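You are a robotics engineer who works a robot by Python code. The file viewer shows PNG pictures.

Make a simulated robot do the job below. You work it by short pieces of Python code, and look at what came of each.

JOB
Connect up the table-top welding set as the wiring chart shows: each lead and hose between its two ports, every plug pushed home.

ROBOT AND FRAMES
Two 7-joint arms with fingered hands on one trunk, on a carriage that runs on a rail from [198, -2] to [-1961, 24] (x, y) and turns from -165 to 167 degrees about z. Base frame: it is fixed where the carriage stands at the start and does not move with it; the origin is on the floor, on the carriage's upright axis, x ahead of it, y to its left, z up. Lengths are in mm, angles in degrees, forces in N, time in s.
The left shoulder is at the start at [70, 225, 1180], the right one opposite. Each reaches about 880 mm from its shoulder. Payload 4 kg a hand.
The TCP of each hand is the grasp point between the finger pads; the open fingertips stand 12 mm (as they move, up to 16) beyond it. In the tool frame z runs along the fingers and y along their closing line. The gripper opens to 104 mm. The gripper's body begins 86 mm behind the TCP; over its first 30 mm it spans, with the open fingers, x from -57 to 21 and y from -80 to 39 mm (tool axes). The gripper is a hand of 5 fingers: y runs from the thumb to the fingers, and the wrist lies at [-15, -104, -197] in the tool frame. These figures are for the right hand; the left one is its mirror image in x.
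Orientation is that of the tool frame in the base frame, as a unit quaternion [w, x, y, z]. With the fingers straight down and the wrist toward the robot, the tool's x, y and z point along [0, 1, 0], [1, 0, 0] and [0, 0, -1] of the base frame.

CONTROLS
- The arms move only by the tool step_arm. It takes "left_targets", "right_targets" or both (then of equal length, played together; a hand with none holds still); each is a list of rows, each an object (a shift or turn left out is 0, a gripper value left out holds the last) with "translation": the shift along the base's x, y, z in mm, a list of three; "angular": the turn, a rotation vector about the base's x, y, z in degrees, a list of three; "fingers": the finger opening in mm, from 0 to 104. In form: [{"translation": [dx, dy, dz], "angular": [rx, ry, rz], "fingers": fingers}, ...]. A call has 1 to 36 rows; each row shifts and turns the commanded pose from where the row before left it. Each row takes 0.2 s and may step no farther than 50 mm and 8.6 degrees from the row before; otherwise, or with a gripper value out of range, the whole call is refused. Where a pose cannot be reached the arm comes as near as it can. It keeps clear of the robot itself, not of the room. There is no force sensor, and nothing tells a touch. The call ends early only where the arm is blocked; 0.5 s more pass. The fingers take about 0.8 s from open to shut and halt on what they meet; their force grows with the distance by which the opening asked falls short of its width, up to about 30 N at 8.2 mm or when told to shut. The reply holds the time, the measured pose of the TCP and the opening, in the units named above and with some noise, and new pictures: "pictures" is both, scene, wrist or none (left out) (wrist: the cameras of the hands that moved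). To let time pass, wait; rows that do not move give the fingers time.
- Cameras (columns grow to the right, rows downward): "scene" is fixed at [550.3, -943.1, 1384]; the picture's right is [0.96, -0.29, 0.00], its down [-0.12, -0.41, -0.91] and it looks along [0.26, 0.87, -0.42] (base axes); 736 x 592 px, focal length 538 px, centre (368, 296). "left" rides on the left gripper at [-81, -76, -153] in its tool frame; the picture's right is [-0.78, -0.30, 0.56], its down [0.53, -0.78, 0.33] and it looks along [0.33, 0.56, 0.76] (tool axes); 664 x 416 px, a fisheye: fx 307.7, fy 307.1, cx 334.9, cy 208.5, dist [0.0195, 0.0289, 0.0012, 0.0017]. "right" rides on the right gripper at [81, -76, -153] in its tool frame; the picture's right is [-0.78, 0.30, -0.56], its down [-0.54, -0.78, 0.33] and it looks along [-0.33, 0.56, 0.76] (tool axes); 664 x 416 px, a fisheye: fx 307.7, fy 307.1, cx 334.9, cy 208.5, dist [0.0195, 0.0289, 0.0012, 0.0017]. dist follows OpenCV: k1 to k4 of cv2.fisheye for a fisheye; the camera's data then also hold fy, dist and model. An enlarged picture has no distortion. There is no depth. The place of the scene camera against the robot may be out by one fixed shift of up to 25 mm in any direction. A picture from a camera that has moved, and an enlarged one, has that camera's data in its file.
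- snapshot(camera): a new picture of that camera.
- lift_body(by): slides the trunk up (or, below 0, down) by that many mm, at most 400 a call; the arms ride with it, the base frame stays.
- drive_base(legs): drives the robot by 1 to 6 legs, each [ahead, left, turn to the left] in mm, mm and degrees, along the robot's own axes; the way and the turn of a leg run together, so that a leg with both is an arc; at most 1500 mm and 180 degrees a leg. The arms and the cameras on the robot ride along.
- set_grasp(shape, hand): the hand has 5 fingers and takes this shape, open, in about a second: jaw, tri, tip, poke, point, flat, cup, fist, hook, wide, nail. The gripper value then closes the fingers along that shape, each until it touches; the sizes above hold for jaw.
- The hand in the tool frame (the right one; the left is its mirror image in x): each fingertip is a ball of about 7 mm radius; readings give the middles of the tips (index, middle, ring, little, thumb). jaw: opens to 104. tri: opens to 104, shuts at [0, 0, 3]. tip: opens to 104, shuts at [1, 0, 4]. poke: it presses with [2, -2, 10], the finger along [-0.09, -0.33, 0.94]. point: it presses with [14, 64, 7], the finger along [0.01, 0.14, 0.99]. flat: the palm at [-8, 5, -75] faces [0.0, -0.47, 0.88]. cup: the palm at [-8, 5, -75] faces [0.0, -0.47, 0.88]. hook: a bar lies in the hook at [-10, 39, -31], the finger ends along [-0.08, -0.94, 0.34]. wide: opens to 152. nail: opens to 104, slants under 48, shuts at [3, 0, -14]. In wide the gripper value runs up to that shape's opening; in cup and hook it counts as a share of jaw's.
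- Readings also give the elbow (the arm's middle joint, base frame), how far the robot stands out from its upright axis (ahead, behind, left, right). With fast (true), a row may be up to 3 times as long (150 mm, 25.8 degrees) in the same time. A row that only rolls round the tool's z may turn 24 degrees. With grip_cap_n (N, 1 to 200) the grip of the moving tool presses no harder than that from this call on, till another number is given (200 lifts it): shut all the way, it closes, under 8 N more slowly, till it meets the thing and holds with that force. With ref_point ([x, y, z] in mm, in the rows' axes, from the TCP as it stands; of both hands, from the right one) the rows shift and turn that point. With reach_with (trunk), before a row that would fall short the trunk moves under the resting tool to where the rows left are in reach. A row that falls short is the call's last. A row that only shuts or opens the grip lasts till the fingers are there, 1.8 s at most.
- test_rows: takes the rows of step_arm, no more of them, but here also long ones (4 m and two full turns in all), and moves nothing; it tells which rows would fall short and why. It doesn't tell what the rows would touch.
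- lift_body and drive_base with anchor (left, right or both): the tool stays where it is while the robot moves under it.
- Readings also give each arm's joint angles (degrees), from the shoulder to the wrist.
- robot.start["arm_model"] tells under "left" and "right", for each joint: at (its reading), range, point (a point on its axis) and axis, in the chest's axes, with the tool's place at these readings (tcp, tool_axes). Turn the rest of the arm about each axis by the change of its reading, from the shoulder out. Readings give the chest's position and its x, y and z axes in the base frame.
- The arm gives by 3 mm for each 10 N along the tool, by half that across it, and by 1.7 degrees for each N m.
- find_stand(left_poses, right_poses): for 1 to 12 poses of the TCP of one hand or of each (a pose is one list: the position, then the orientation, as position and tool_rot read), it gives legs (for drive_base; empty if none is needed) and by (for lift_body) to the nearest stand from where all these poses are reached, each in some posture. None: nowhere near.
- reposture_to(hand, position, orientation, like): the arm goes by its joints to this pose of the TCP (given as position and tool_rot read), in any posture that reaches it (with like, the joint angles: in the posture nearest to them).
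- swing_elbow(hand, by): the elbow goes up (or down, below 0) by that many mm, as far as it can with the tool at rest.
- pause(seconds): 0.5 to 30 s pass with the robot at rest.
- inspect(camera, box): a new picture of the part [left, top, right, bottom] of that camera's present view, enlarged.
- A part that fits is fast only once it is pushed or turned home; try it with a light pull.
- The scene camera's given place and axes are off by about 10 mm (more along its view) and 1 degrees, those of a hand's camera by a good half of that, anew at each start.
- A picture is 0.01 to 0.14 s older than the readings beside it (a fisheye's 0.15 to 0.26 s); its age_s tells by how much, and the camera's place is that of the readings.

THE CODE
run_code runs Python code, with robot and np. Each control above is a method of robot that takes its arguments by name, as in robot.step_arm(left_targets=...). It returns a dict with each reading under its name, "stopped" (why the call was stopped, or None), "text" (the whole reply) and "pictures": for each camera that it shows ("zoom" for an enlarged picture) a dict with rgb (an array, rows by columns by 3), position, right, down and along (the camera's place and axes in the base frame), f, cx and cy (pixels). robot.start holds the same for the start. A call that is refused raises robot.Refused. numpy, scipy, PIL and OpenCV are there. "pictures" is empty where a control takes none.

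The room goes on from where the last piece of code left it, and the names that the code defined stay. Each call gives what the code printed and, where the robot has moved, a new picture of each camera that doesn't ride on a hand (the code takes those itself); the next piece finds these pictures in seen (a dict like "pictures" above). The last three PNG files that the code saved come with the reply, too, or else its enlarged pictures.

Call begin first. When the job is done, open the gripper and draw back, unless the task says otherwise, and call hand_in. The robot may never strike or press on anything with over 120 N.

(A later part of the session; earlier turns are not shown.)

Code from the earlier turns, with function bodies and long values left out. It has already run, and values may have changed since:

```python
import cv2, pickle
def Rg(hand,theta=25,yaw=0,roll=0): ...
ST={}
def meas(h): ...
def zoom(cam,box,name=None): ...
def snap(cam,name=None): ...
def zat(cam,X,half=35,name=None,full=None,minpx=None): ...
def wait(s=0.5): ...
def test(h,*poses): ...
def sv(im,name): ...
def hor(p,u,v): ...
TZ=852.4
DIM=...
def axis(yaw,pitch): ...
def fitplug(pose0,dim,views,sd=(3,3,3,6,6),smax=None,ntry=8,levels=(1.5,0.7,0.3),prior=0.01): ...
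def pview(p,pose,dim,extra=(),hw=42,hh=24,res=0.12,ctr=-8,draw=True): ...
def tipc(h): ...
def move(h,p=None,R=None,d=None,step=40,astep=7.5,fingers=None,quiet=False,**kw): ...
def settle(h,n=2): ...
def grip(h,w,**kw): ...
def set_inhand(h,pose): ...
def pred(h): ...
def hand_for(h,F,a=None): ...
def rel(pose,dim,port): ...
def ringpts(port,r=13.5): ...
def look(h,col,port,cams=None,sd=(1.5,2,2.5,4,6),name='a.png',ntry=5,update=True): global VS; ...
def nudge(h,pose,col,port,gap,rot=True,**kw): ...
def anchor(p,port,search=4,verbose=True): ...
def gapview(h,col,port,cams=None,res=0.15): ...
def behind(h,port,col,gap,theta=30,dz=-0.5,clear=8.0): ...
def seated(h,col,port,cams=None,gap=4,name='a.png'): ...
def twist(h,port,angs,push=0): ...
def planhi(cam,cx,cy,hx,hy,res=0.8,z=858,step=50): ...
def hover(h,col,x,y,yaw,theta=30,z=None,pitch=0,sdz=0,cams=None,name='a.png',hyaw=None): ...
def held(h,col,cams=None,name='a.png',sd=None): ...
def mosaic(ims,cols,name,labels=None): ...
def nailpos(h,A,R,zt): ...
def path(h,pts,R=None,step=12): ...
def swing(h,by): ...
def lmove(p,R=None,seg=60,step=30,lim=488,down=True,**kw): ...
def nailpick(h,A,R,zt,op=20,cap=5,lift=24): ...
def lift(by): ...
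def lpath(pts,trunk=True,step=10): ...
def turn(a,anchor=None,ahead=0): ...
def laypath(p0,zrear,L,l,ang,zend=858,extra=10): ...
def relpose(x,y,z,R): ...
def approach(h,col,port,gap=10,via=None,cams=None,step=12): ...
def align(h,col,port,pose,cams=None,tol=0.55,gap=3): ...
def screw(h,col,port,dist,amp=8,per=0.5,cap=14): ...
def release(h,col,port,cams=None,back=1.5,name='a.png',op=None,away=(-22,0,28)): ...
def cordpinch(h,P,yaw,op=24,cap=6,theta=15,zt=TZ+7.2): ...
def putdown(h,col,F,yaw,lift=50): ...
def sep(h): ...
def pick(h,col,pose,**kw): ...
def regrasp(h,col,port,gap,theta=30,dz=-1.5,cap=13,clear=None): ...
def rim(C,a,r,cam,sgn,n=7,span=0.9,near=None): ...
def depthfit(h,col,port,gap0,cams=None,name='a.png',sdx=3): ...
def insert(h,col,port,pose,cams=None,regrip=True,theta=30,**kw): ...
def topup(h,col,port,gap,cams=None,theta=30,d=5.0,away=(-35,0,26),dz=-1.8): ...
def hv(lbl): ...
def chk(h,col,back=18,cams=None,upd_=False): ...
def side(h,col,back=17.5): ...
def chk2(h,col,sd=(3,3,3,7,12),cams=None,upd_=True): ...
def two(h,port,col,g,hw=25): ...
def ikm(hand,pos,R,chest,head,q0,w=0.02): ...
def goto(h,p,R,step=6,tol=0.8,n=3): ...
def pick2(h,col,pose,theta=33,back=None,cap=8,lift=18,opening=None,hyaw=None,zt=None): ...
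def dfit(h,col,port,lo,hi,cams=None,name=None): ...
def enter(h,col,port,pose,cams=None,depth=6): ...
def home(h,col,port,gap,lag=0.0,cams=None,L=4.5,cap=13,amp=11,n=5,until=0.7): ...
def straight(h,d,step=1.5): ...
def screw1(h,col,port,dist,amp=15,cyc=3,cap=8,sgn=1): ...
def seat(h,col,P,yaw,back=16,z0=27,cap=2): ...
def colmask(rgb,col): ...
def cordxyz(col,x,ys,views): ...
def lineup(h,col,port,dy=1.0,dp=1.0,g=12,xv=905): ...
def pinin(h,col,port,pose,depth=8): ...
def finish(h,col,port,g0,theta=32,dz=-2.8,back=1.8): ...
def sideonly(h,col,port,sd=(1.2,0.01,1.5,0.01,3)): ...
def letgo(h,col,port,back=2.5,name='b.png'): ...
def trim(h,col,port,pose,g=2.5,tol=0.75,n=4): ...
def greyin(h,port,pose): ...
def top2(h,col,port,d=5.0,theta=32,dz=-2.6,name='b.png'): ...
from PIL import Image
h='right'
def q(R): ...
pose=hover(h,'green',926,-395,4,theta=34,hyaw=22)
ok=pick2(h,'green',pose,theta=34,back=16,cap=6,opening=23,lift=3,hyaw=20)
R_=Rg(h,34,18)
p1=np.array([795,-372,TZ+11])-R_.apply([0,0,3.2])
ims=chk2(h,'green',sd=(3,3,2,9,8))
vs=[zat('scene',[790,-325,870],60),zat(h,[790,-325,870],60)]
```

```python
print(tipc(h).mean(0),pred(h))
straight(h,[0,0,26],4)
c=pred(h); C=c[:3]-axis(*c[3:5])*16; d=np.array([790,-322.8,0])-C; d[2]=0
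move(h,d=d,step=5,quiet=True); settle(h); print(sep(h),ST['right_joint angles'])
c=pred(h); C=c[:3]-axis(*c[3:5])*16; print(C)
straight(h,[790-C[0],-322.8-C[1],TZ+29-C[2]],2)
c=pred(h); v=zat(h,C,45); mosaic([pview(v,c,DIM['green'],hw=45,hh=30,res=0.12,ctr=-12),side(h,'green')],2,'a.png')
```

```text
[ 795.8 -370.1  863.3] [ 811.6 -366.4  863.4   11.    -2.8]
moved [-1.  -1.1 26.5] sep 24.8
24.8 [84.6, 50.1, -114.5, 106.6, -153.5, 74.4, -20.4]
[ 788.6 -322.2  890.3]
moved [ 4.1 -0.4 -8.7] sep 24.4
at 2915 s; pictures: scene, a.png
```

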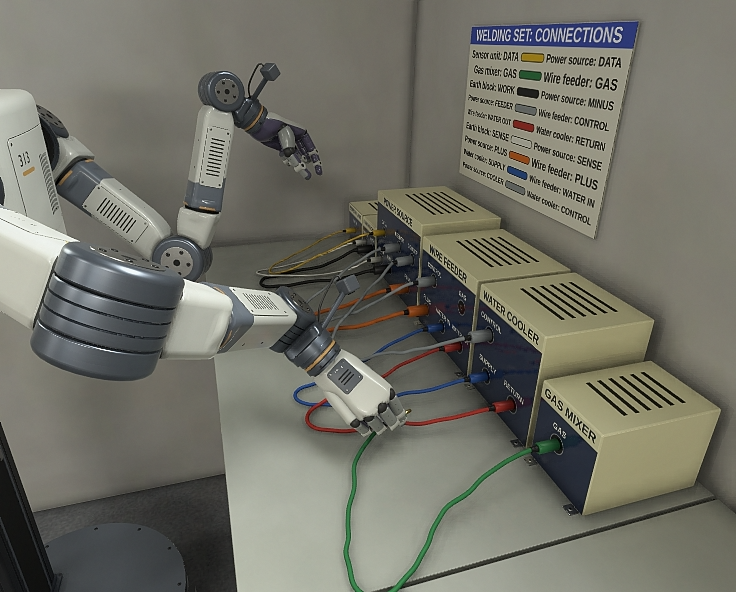

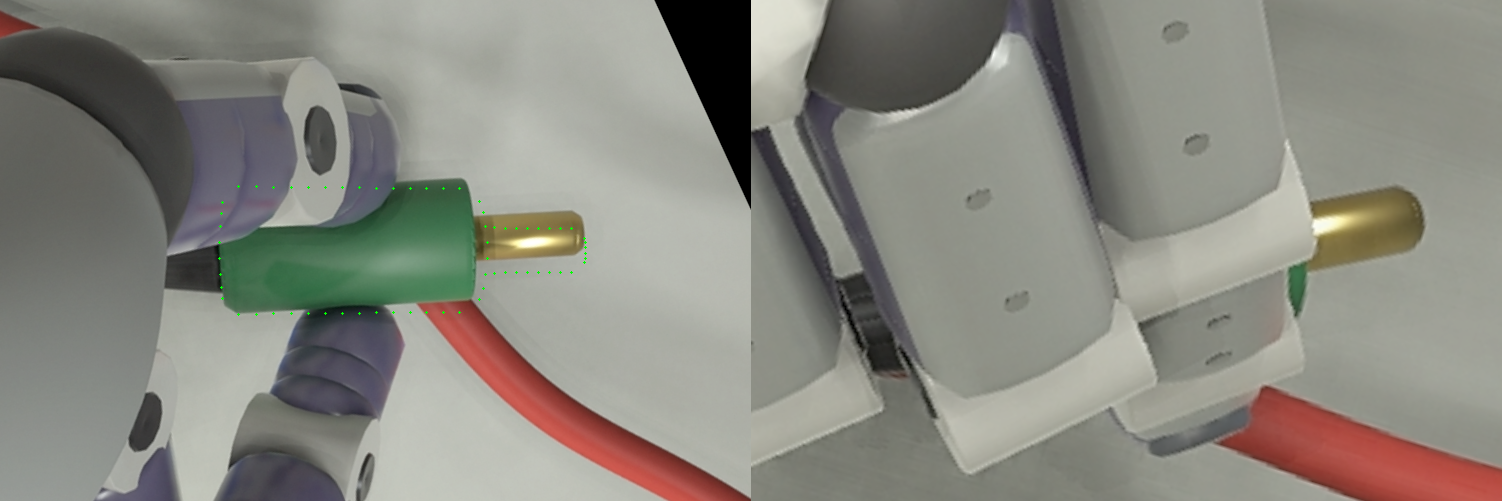

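```python
straight(h,[-6,0.8,0],2); t_=tipc(h).mean(0); print(t_)
straight(h,[0,0,TZ+14-t_[2]],2); print(tipc(h))
c=pred(h); v=zat(h,c[:3]-axis(c[3],0)*16,45); mosaic([pview(v,c,DIM['green'],hw=45,hh=30,res=0.12,ctr=-12),side(h,'green')],2,'a.png')
```

```text
moved [-6.4  1.8 -1.1] sep 24.4
[ 786.1 -322.   879.2]
moved [  0.   -2.1 -11.8] sep 24.4
[[ 790.8 -335.4  866.8]
 [ 781.5 -312.7  868. ]]
at 2920 s; pictures: scene, a.png
```

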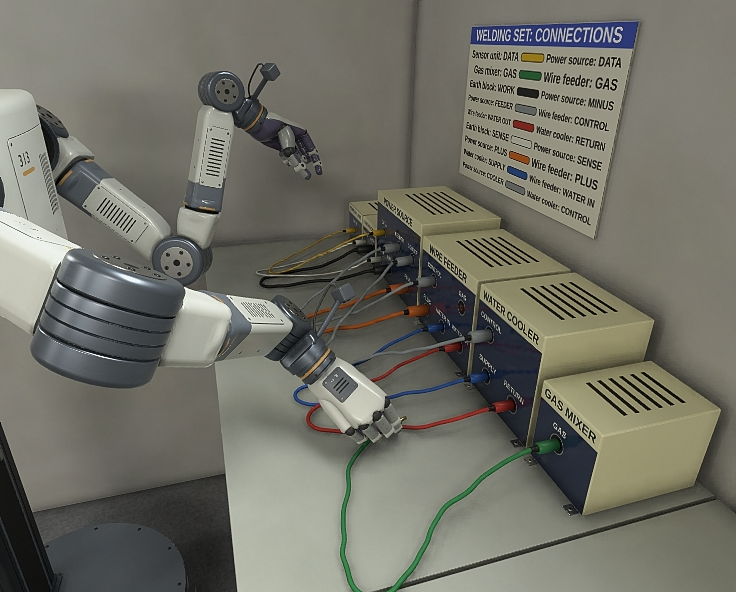

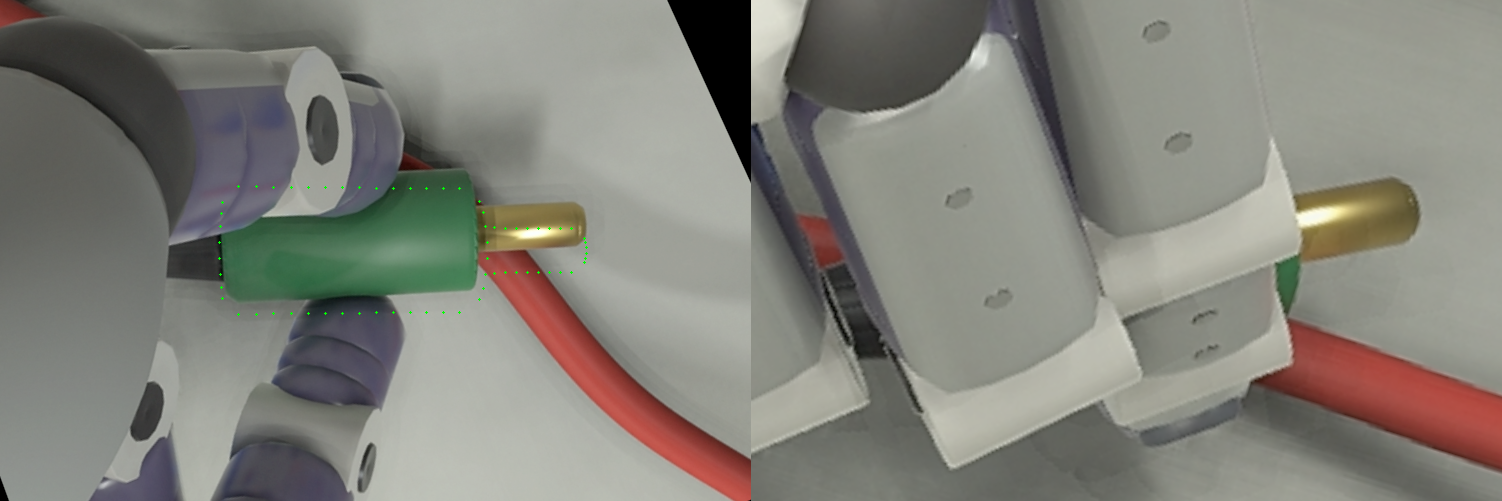

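```python
straight(h,[0,0,19],3); straight(h,[0,5.5,0],2); t_=tipc(h).mean(0); print(t_)
straight(h,[0,0,-7],2); c=pred(h); v=zat(h,c[:3]-axis(c[3],0)*16,45); im1=pview(v,c,DIM['green'],hw=45,hh=30,res=0.12,ctr=-12); print(tipc(h).mean(0))
t_=tipc(h).mean(0); straight(h,[0,0,TZ+15-t_[2]],2); print(tipc(h).mean(0))
c=pred(h); v=zat(h,c[:3]-axis(c[3],0)*16,45); mosaic([im1,pview(v,c,DIM['green'],hw=45,hh=30,res=0.12,ctr=-12)],2,'a.png')
```

```text
moved [ 0.3  2.2 19.1] sep 24.4
moved [-0.9  4.6 -1.2] sep 24.4
[ 785.5 -317.3  885.3]
moved [-0.2 -0.1 -6.8] sep 24.4
[ 785.3 -317.5  878.5]
moved [ -0.2   0.8 -10.5] sep 24.4
[ 785.1 -316.7  868. ]
at 2929 s; pictures: scene, a.png
```

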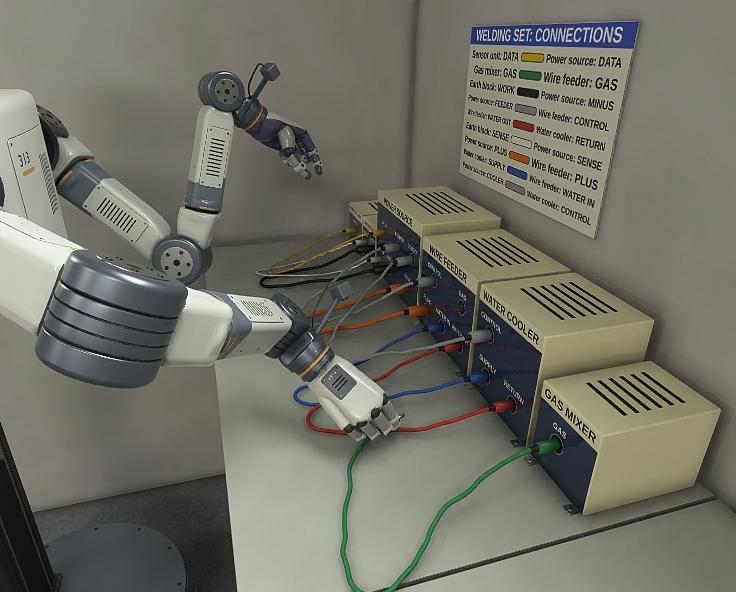

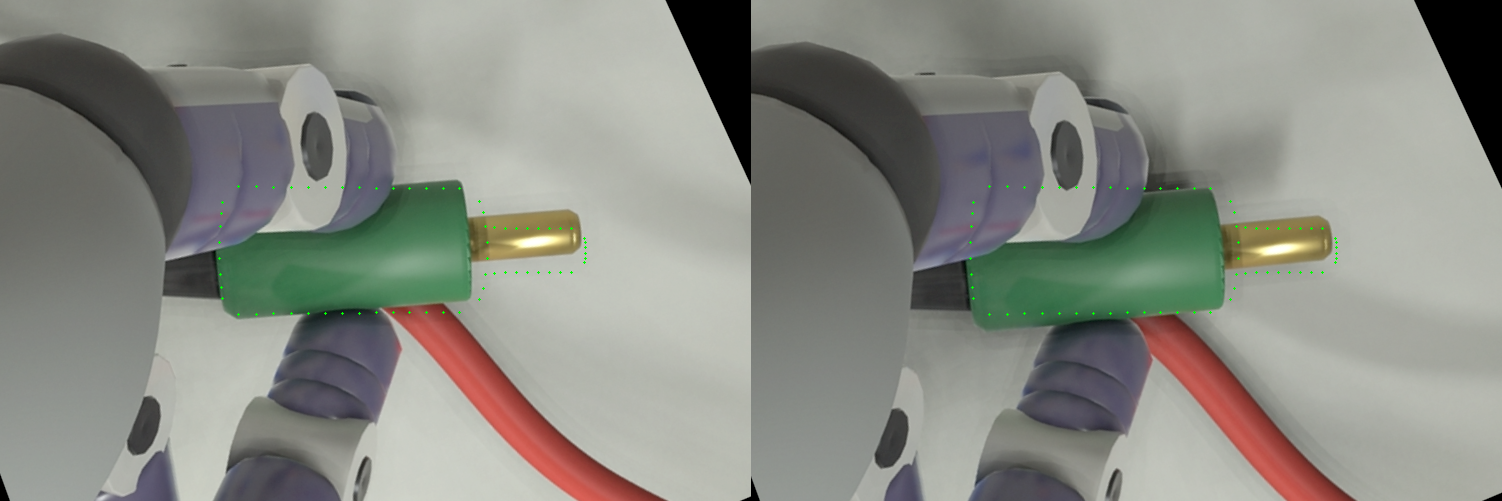

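```python
straight(h,[0,0,16],3); t_=tipc(h).mean(0); straight(h,[785.3-t_[0],-319.6-t_[1],0],2); t_=tipc(h).mean(0); print(t_)
straight(h,[0,0,TZ+14.5-t_[2]],2); print(tipc(h).mean(0))
c=pred(h); v=zat(h,c[:3]-axis(c[3],0)*16,45); mosaic([pview(v,c,DIM['green'],hw=45,hh=30,res=0.12,ctr=-12),side(h,'green')],2,'a.png')
```

```text
moved [ 0.  -1.1 14.2] sep 24.4
moved [ 0.6 -2.6  1.7] sep 24.4
[ 785.7 -320.3  883.8]
moved [ -1.    1.  -16.5] sep 24.4
[ 784.7 -319.3  867.4]
at 2938 s; pictures: scene, a.png
```

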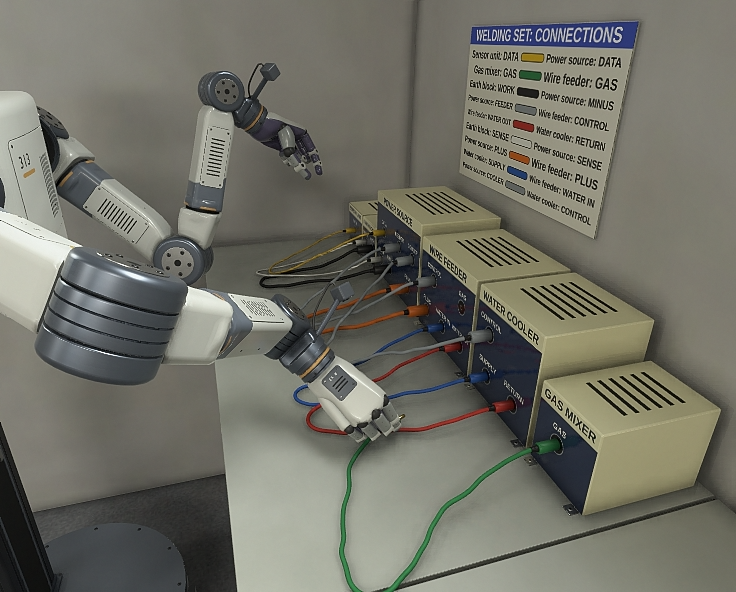

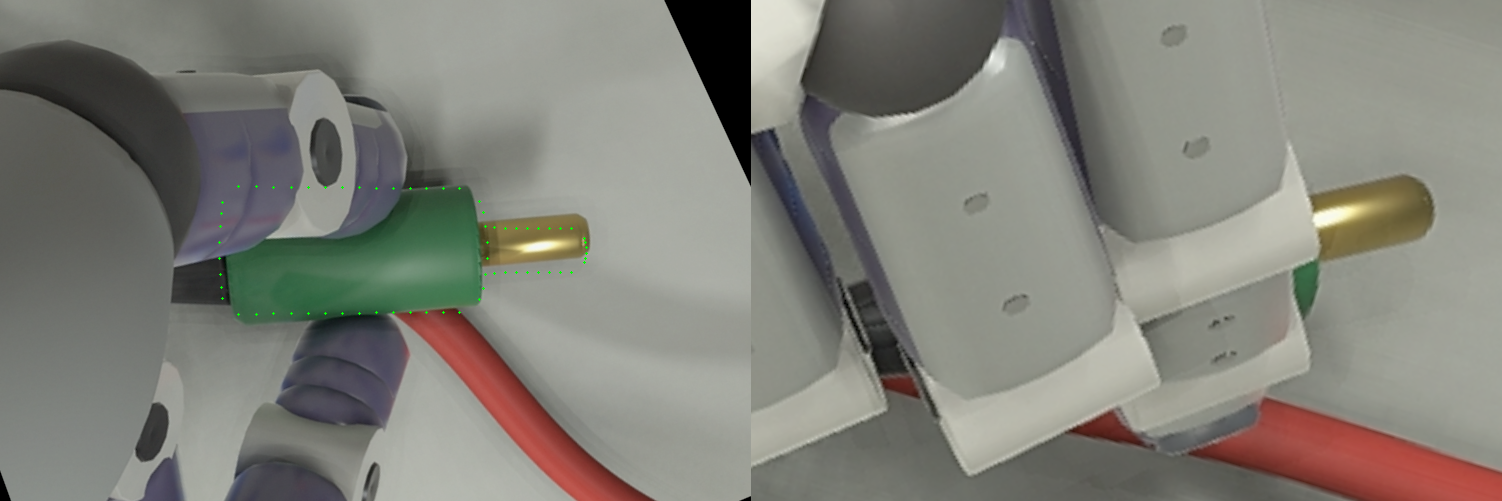

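```python
grip(h,0,grip_cap_n=1.5); straight(h,[-0.5,-0.5,-7.6],1.0); print(tipc(h))
grip(h,0,grip_cap_n=7); settle(h); print(sep(h),tipc(h))
c=pred(h); set_inhand(h,np.r_[c[:2],TZ+14.5,c[3]+3,0])
straight(h,[0,0,30],3)
ims=chk2(h,'green',sd=(3,3,3,7,12)); mosaic(ims,2,'a.png'); print(tipc(h))
```

```text
width 9.4 [[0.9, 11.4, 4.7], [0.1, -13.0, 2.8]]
moved [ 1.2 -0.3 -5.5] sep 26.5
[[ 790.3 -330.9  861.8]
 [ 781.9 -305.7  862. ]]
width 9.9 [[0.9, 11.3, 4.2], [1.4, -14.4, 3.0]]
25.700000000000003 [[ 790.3 -331.2  861.8]
 [ 782.  -306.8  863.1]]
moved [-0.9  0.2 27. ] sep 25.1
fit [ 799.6 -312.   890.5   24.8  -12. ] moved in hand [ -1.4   3.2  -3.2  11.  -11.9] sep 25.1 0.92
[[ 789.5 -332.1  888.7]
 [ 780.8 -308.5  889.3]]
at 2947 s; pictures: scene, a.png
```

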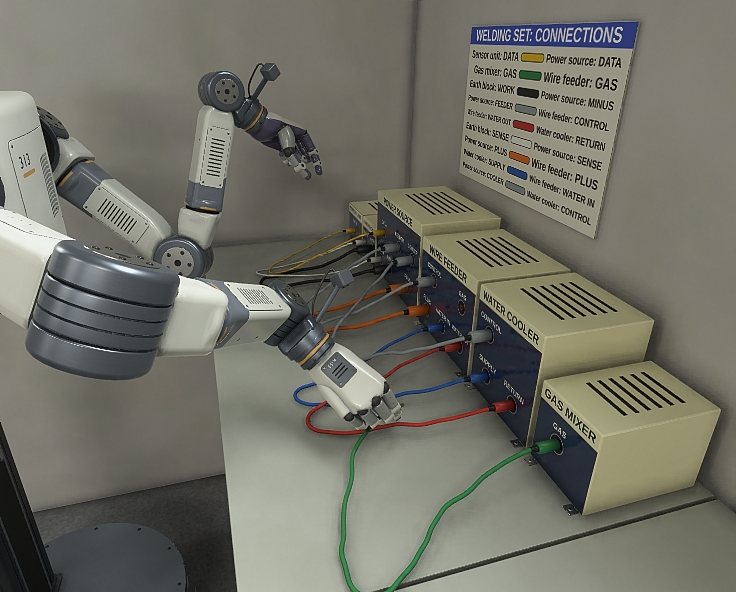

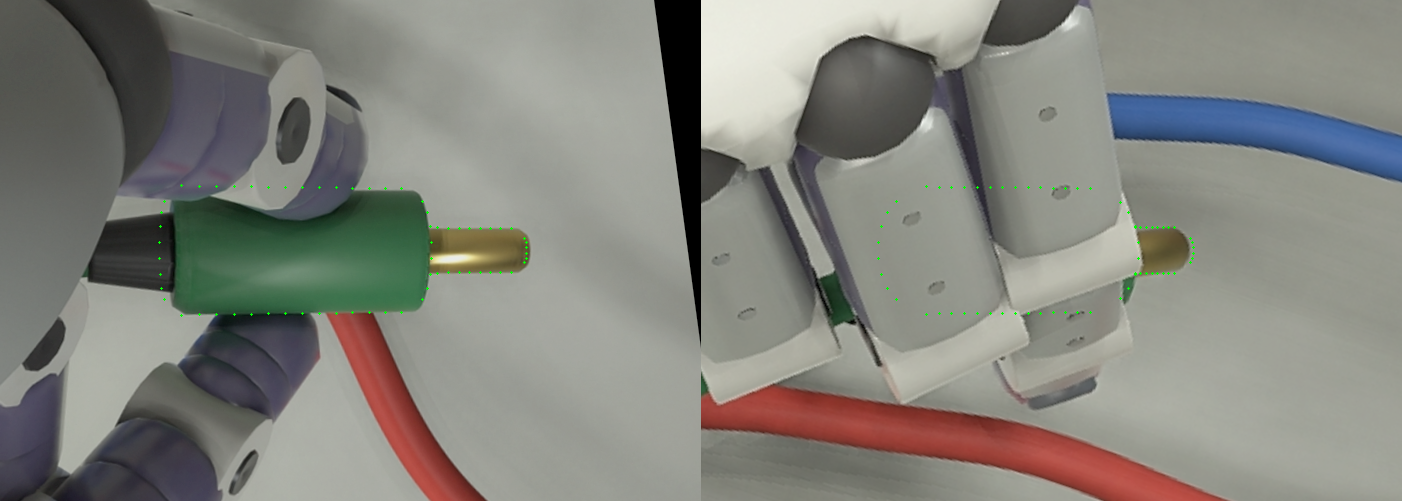

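```python
p_,R_=hand_for(h,[825,-295,950],axis(14,-6)); p2,R2=hand_for(h,[880,-200,990],axis(2,-2)); p3,R3=hand_for(h,[950,-181,972],axis(0,0))
print(test(h,(p_,R_),(p2,R2),(p3,R3)))
move(h,p_,R_,step=7,astep=2.5,quiet=True); print(sep(h))
ims=chk2(h,'green',sd=(3,3,3,7,10))
if sep(h)>21:
    p2,R2=hand_for(h,[880,-200,990],axis(2,-2)); move(h,p2,R2,step=7,astep=2.5,quiet=True); print(sep(h))
    ims+=chk2(h,'green',sd=(3,3,3,7,10))
mosaic(ims,2,'a.png'); print(tipc(h).mean(0),ST['right_joint angles'])
```

```text
every row is in reach
25.1
fit [ 825.4 -296.   950.7   15.6    4.7] moved in hand [ 1.1 -0.3  0.5  1.8 10.9] sep 25.1 1.18
25.8
fit [ 880.5 -201.   994.3   -0.6   19.9] moved in hand [ 0.6 -0.7  3.2 -2.4 21.6] sep 25.8 0.87
[ 862.4 -200.1  989.8] [88.7, 19.1, -100.6, 80.9, -131.5, 103.2, -14.4]
at 2956 s; pictures: scene, a.png
```

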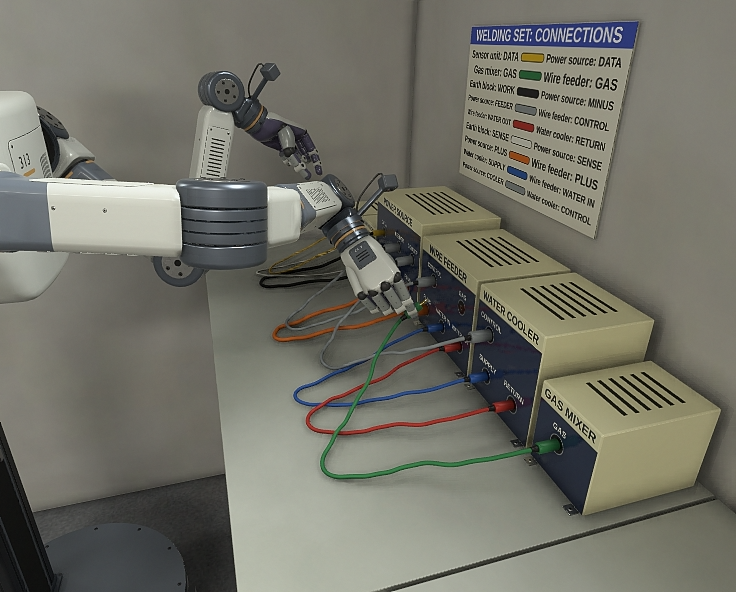

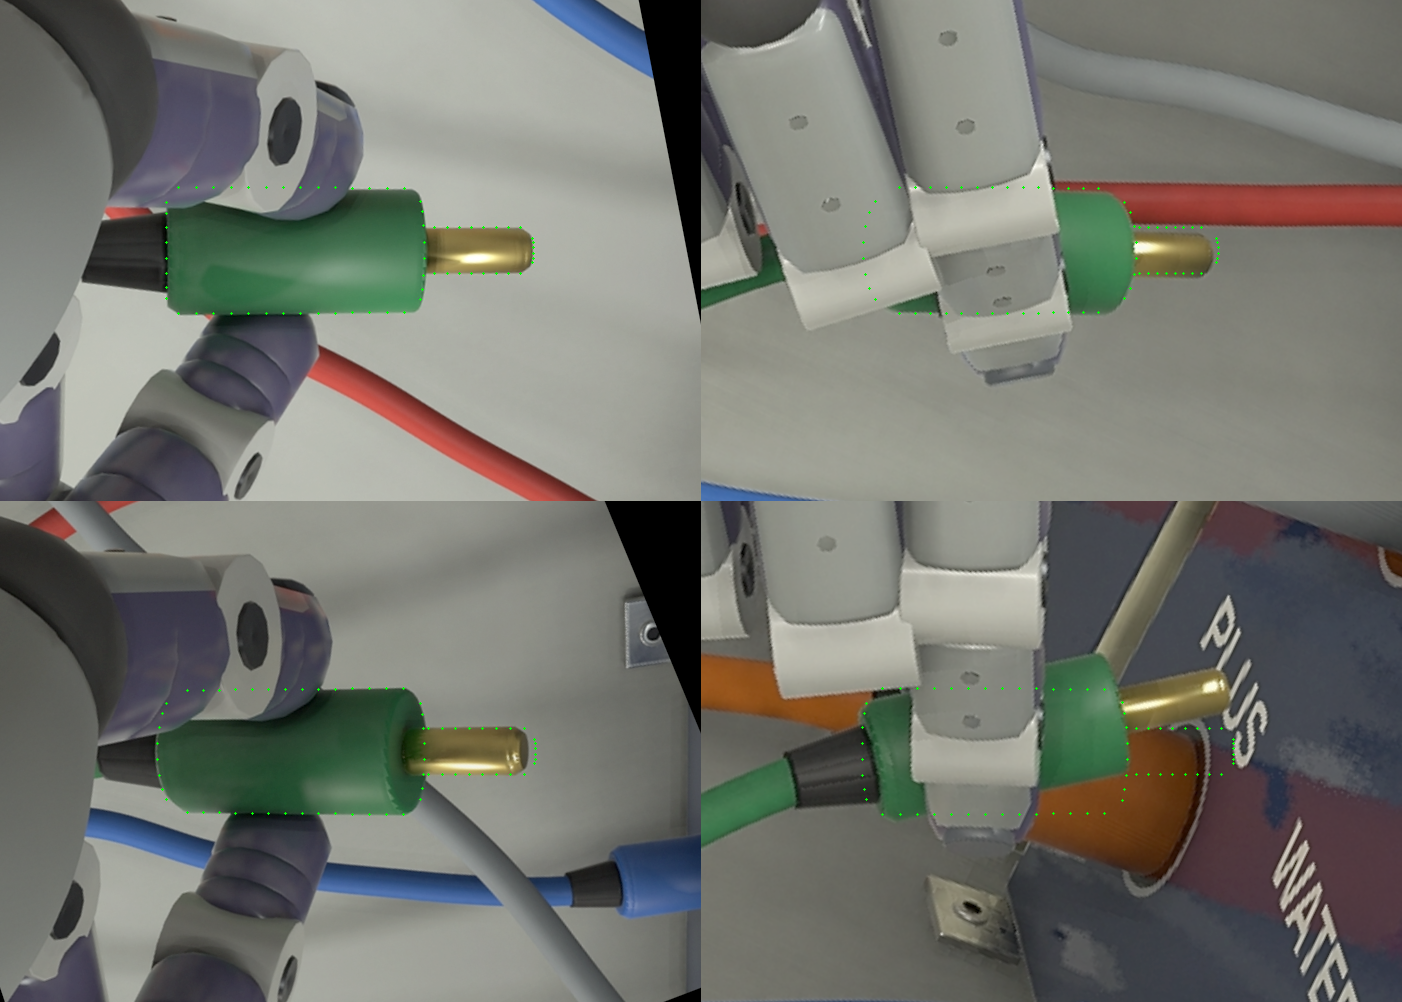

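```python
c=pred(h); vs=[zat(cc,c[:3]-axis(c[3],0)*12,42) for cc in(h,'scene')]
p0=c+np.array([-1,0,4,0,12])
ps,s=fitplug(p0,DIM['green'],vs,sd=(2,2,3,4,7),ntry=8,levels=(2.0,1.0,0.5,0.3)); print(ps,s); set_inhand(h,ps)
print('pinch',tipc(h),'axis at 17',ps[:3]-axis(*ps[3:5])*17)
mosaic([pview(v,ps,DIM['green'],hh=30) for v in vs],2,'a.png')
p_,R_=meas(h); print(R_.apply([0,0,1]),R_.apply([0,1,0]))
```

```text
[ 879.  -199.8  998.9   -0.9   31.6] 0.9565393277370376
pinch [[ 861.5 -212.9  990. ]
 [ 863.3 -187.2  989.6]] axis at 17 [ 864.5 -199.6  990. ]
[ 0.5 -0.1 -0.8] [-0.1 -1.   0. ]
at 2960 s; pictures: a.png
```

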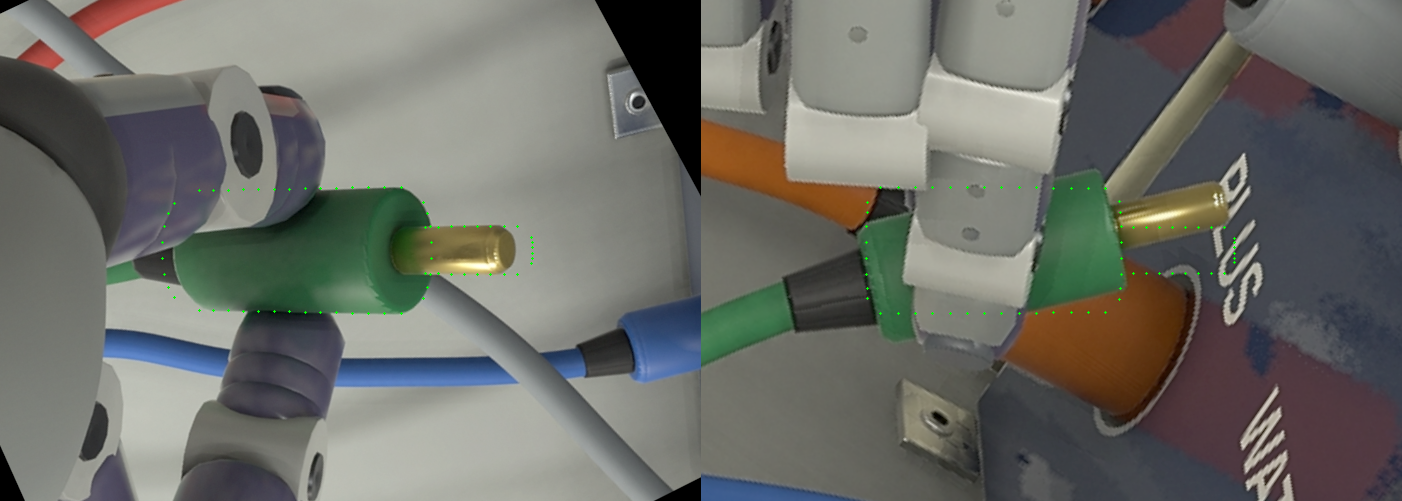

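```python
R_=Rg(h,30,8)
move(h,[825,-300,960],R_,step=16,astep=4,quiet=True,grip_cap_n=7); print(sep(h))
move(h,[820,-385,900],Rg(h,30,15),step=16,astep=4,quiet=True); print(sep(h))
move(h,[820,-390,874],step=8,quiet=True); settle(h); print(sep(h),tipc(h))
v=zat(h,tipc(h).mean(0),45); v2=zat('scene',tipc(h).mean(0),45); mosaic([cv2.resize(x['rgb'],(600,600)) for x in(v,v2)],2,'a.png')
```

```text
24.3
17.3
11.4 [[ 825.7 -394.2  871.8]
 [ 820.  -383.9  873.1]]
at 2970 s; pictures: scene, a.png
```

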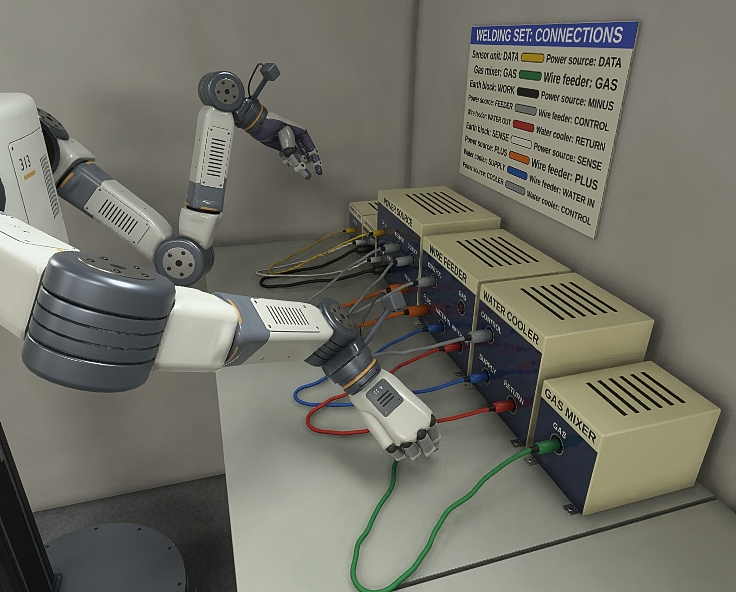

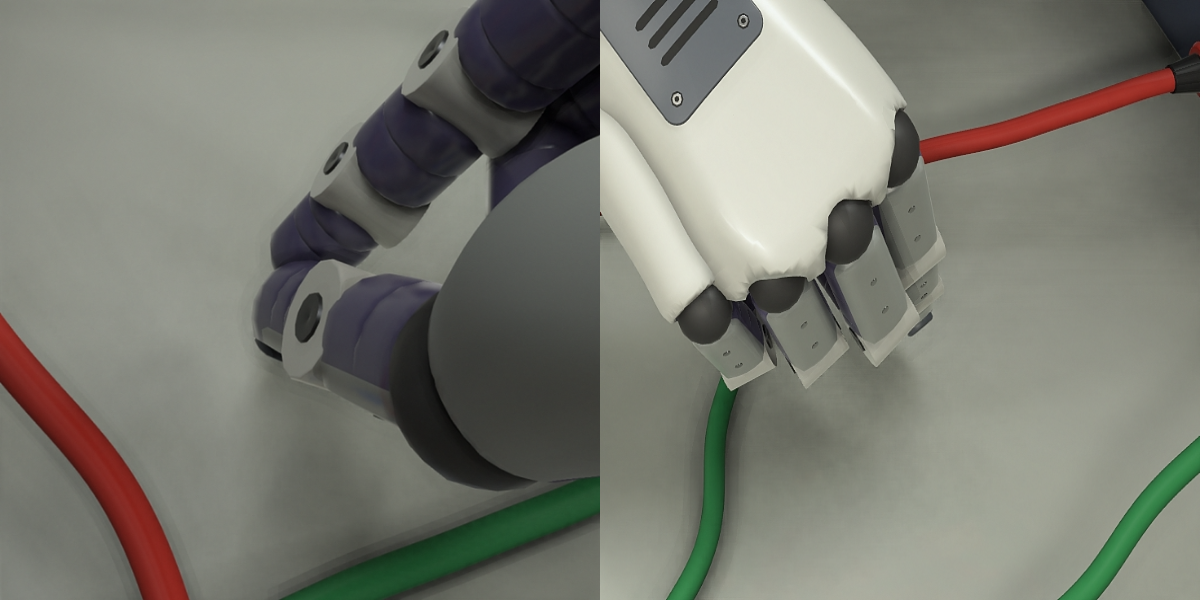

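```python
move(h,[790,-420,960],Rg(h,20,5),step=20,fingers=30,quiet=True); move(h,[740,-400,1000],Rg(h,12,0),step=20,quiet=True); settle(h)
im=planhi(h,790,-340,140,140,res=0.32,z=860,step=40); sv(im,'a.png')
zoom('scene',[290,340,490,500],'b.png');
```

```text
at 2974 s; pictures: scene, a.png, b.png
```

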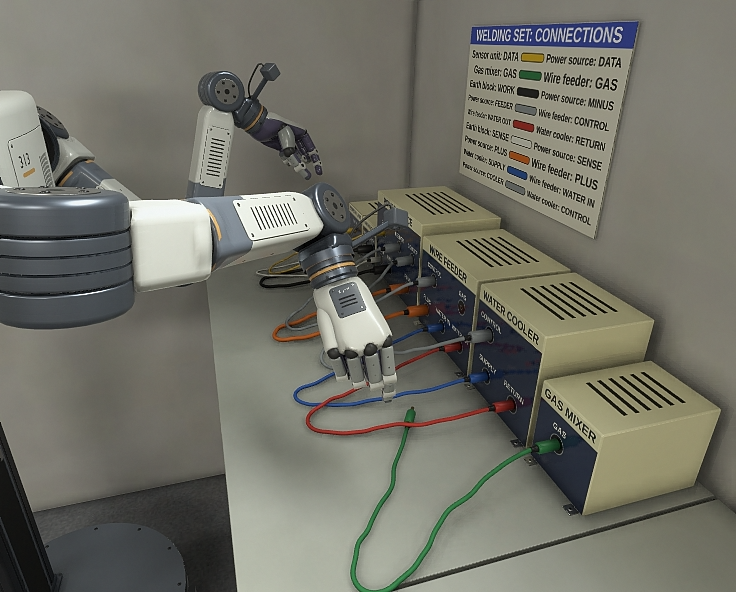

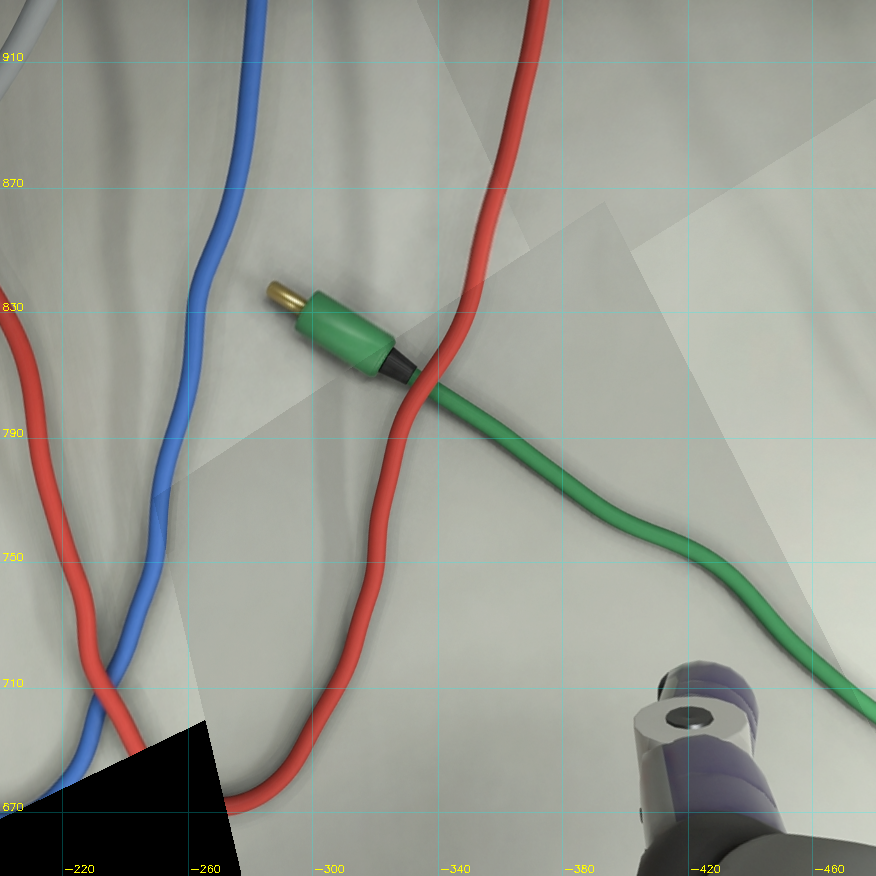

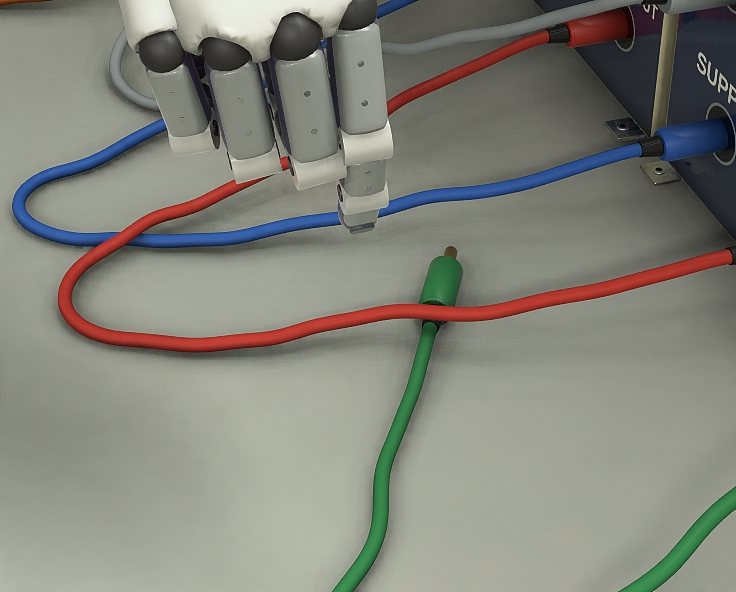

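```python
for th,yw in ((10,53),(20,53),(33,53),(20,40),(33,40)):
    R_=Rg(h,th,yw); print(th,yw,test(h,([775,-382,900],R_),([775,-382,862],R_),([720,-450,862],R_))[:260])
```

```text
10 53 every row is in reach
20 53 every row is in reach
33 53 every row is in reach
20 40 every row is in reach
33 40 every row is in reach
at 2974 s; pictures: scene
```

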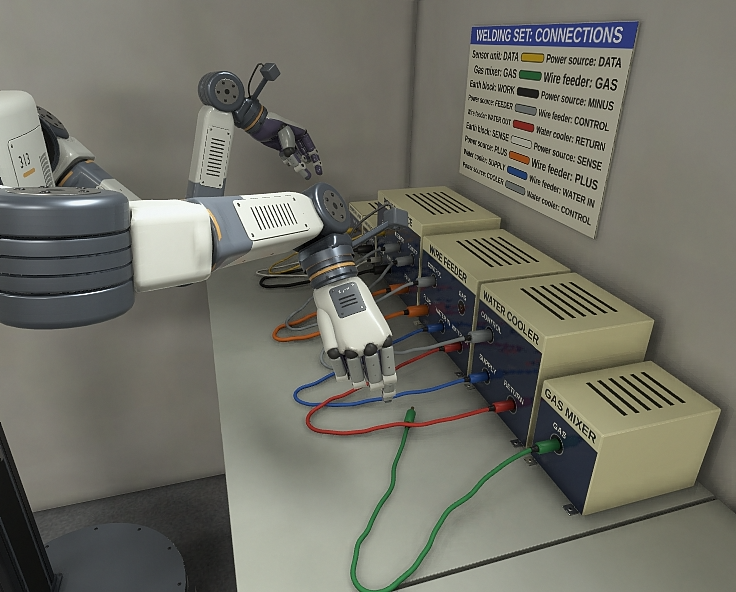

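```python
R_=Rg(h,20,50); pg=np.array([783,-367,TZ+7.0])-R_.apply([0,0,3.2])
move(h,pg+[0,0,60],R_,step=20,astep=5,fingers=20,quiet=True); goto(h,pg+[0,0,14],R_,step=10); print(ST['right_joint angles'],ST['right_elbow'],tipc(h))
im=planhi(h,795,-350,55,55,res=0.16,z=857,step=10); sv(im,'a.png')
```

```text
[84.9, 60.9, -112.1, 100.5, -144.1, 47.7, -67.3] [413.1, -527.5, 1194.6] [[ 796.4 -378.3  873.3]
 [ 770.2 -356.   874.5]]
at 2982 s; pictures: scene, a.png
```

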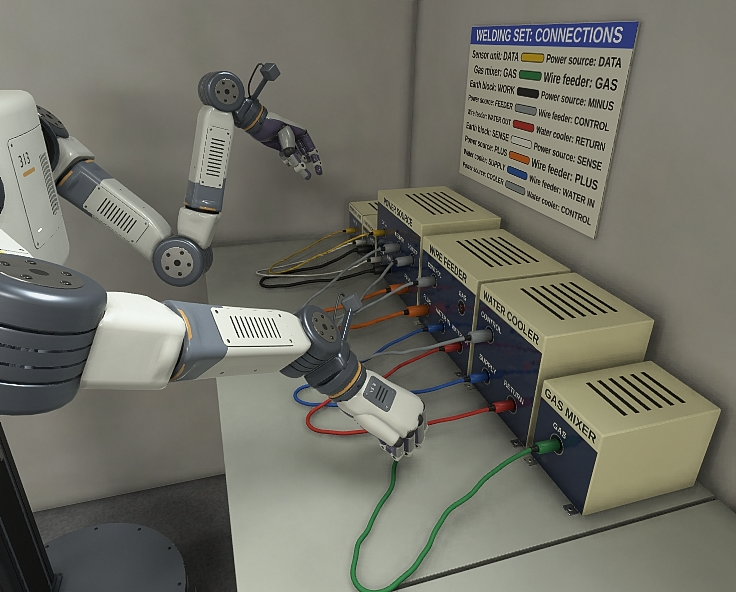

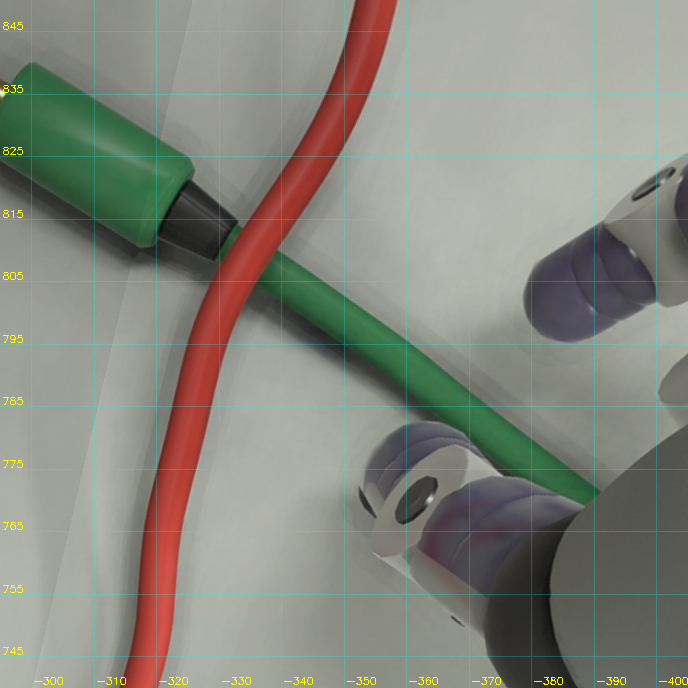

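```python
straight(h,[1.2,-0.6,-14.5],3); print(tipc(h)); grip(h,0,grip_cap_n=5); wait(); print(sep(h),tipc(h))
straight(h,[-16,-32,0],3); im1=planhi(h,790,-370,60,60,res=0.2,z=858,step=20)
straight(h,[-8,-58,0],3); im2=planhi(h,780,-400,60,60,res=0.2,z=858,step=20); mosaic([np.array(im1),np.array(im2)],2,'a.png')
```

```text
moved [  0.4  -0.6 -13.9] sep 34.5
[[ 796.8 -378.9  859.4]
 [ 770.5 -356.6  860.6]]
width 0.2 [[2.0, 4.4, 4.8], [0.8, -7.6, 3.5]]
5.8999999999999995 [[ 786.1 -365.1  861.5]
 [ 779.9 -363.2  858.5]]
moved [-13.4 -28.4   0.3] sep 5.2
moved [ -9.  -60.   -0.5] sep 6.6
at 2996 s; pictures: scene, a.png
```

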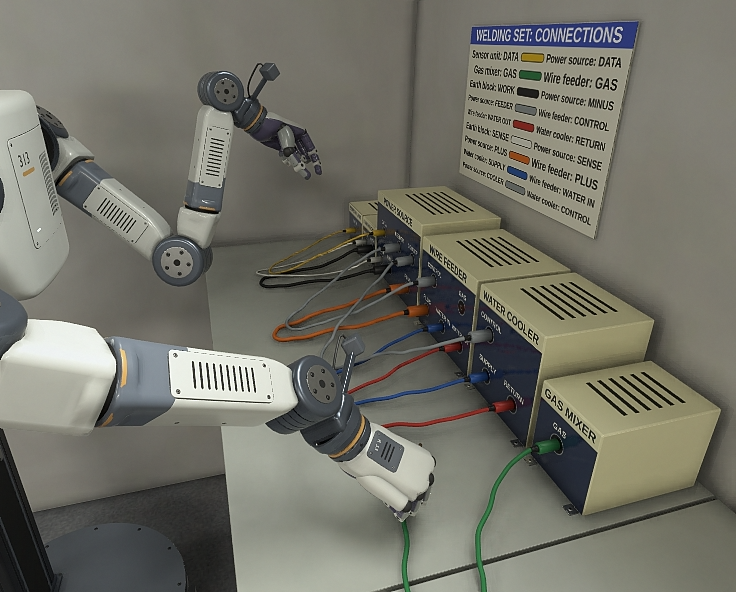

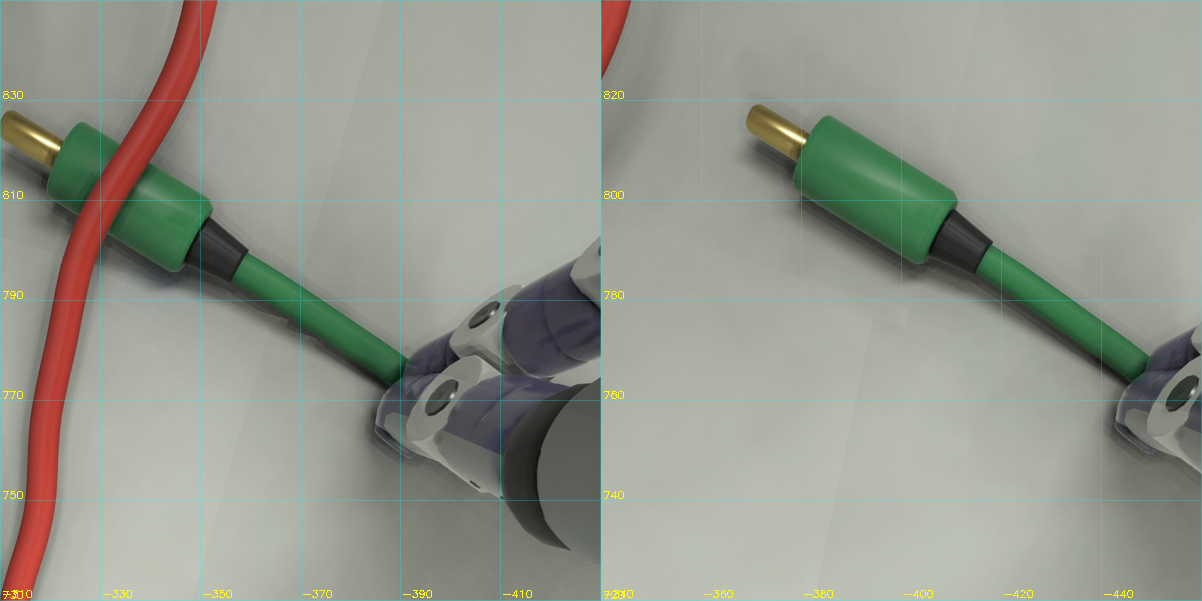

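```python
R_=Rg(h,20,22); t_=tipc(h).mean(0); pg=np.array([795,-447,t_[2]])-R_.apply([0,0,3.2]); move(h,pg,R_,step=4,astep=3,quiet=True)
grip(h,24); move(h,d=[0,0,30],step=10,quiet=True); move(h,[720,-600,1050],Rg(h,8,0),step=25,quiet=True); settle(h)
im=planhi(h,760,-520,200,220,res=0.5,z=857,step=50); sv(im,'a.png')
```

```text
width 25.1 [[-0.4, 20.6, 3.8], [-0.2, -19.1, 2.7]]
at 3005 s; pictures: scene, a.png
```

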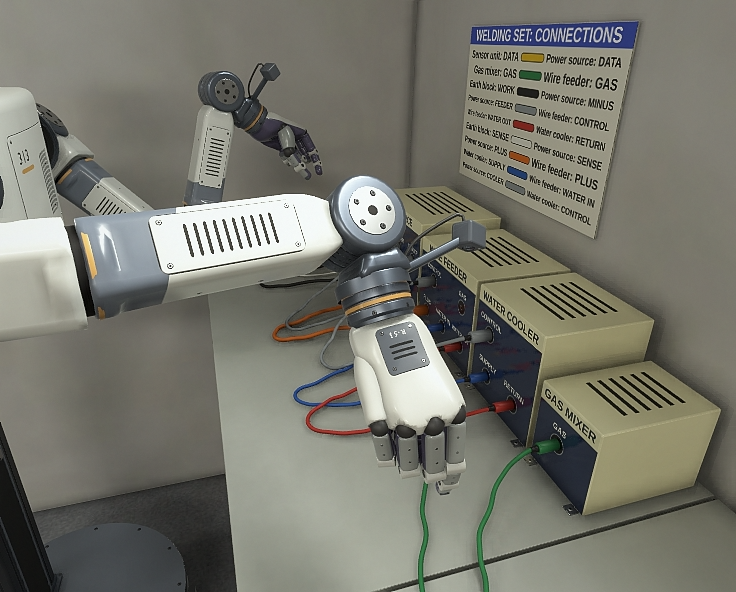

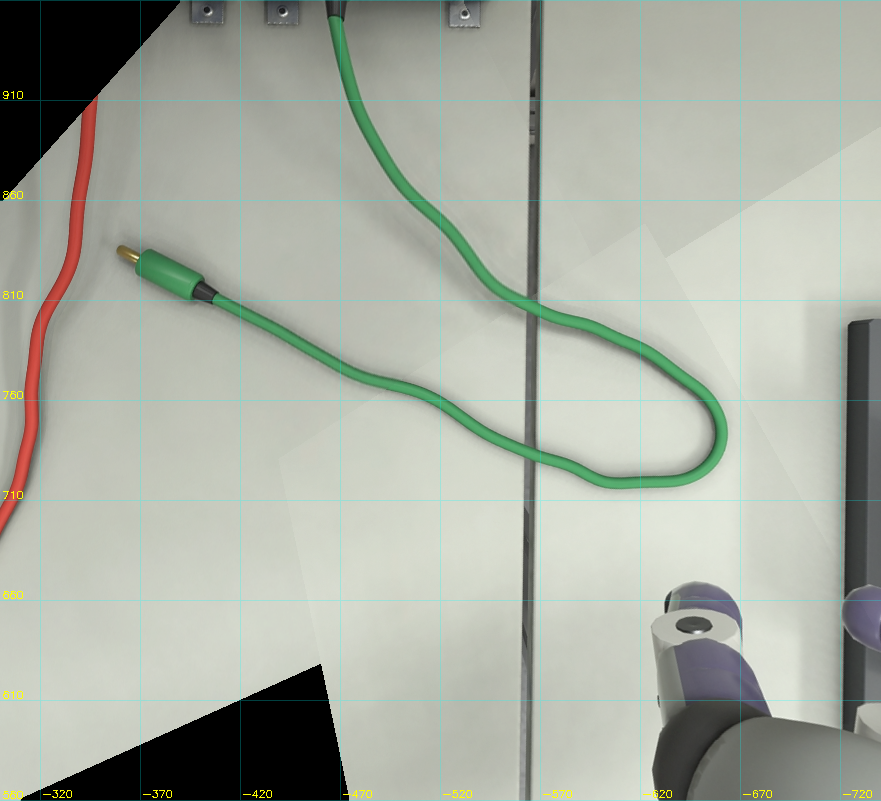

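```python
R_=Rg(h,33,57); print(test(h,([805,-410,925],R_),([817,-392,862],R_),([795,-372,866],Rg(h,33,15))))
move(h,[770,-470,1000],Rg(h,22,25),step=25,astep=5,quiet=True)
pose=hover(h,'green',829,-371,61,theta=33,hyaw=57); print(ST['right_joint angles'],ST['right_elbow'])
```

```text
every row is in reach
green [ 827.2 -373.8  859.9   63.1    0. ] score 1.38
[84.4, 69.4, -106.6, 93.5, -126.3, 25.7, -89.8] [368.9, -550.0, 1202.8]
at 3010 s; pictures: scene, a.png
```

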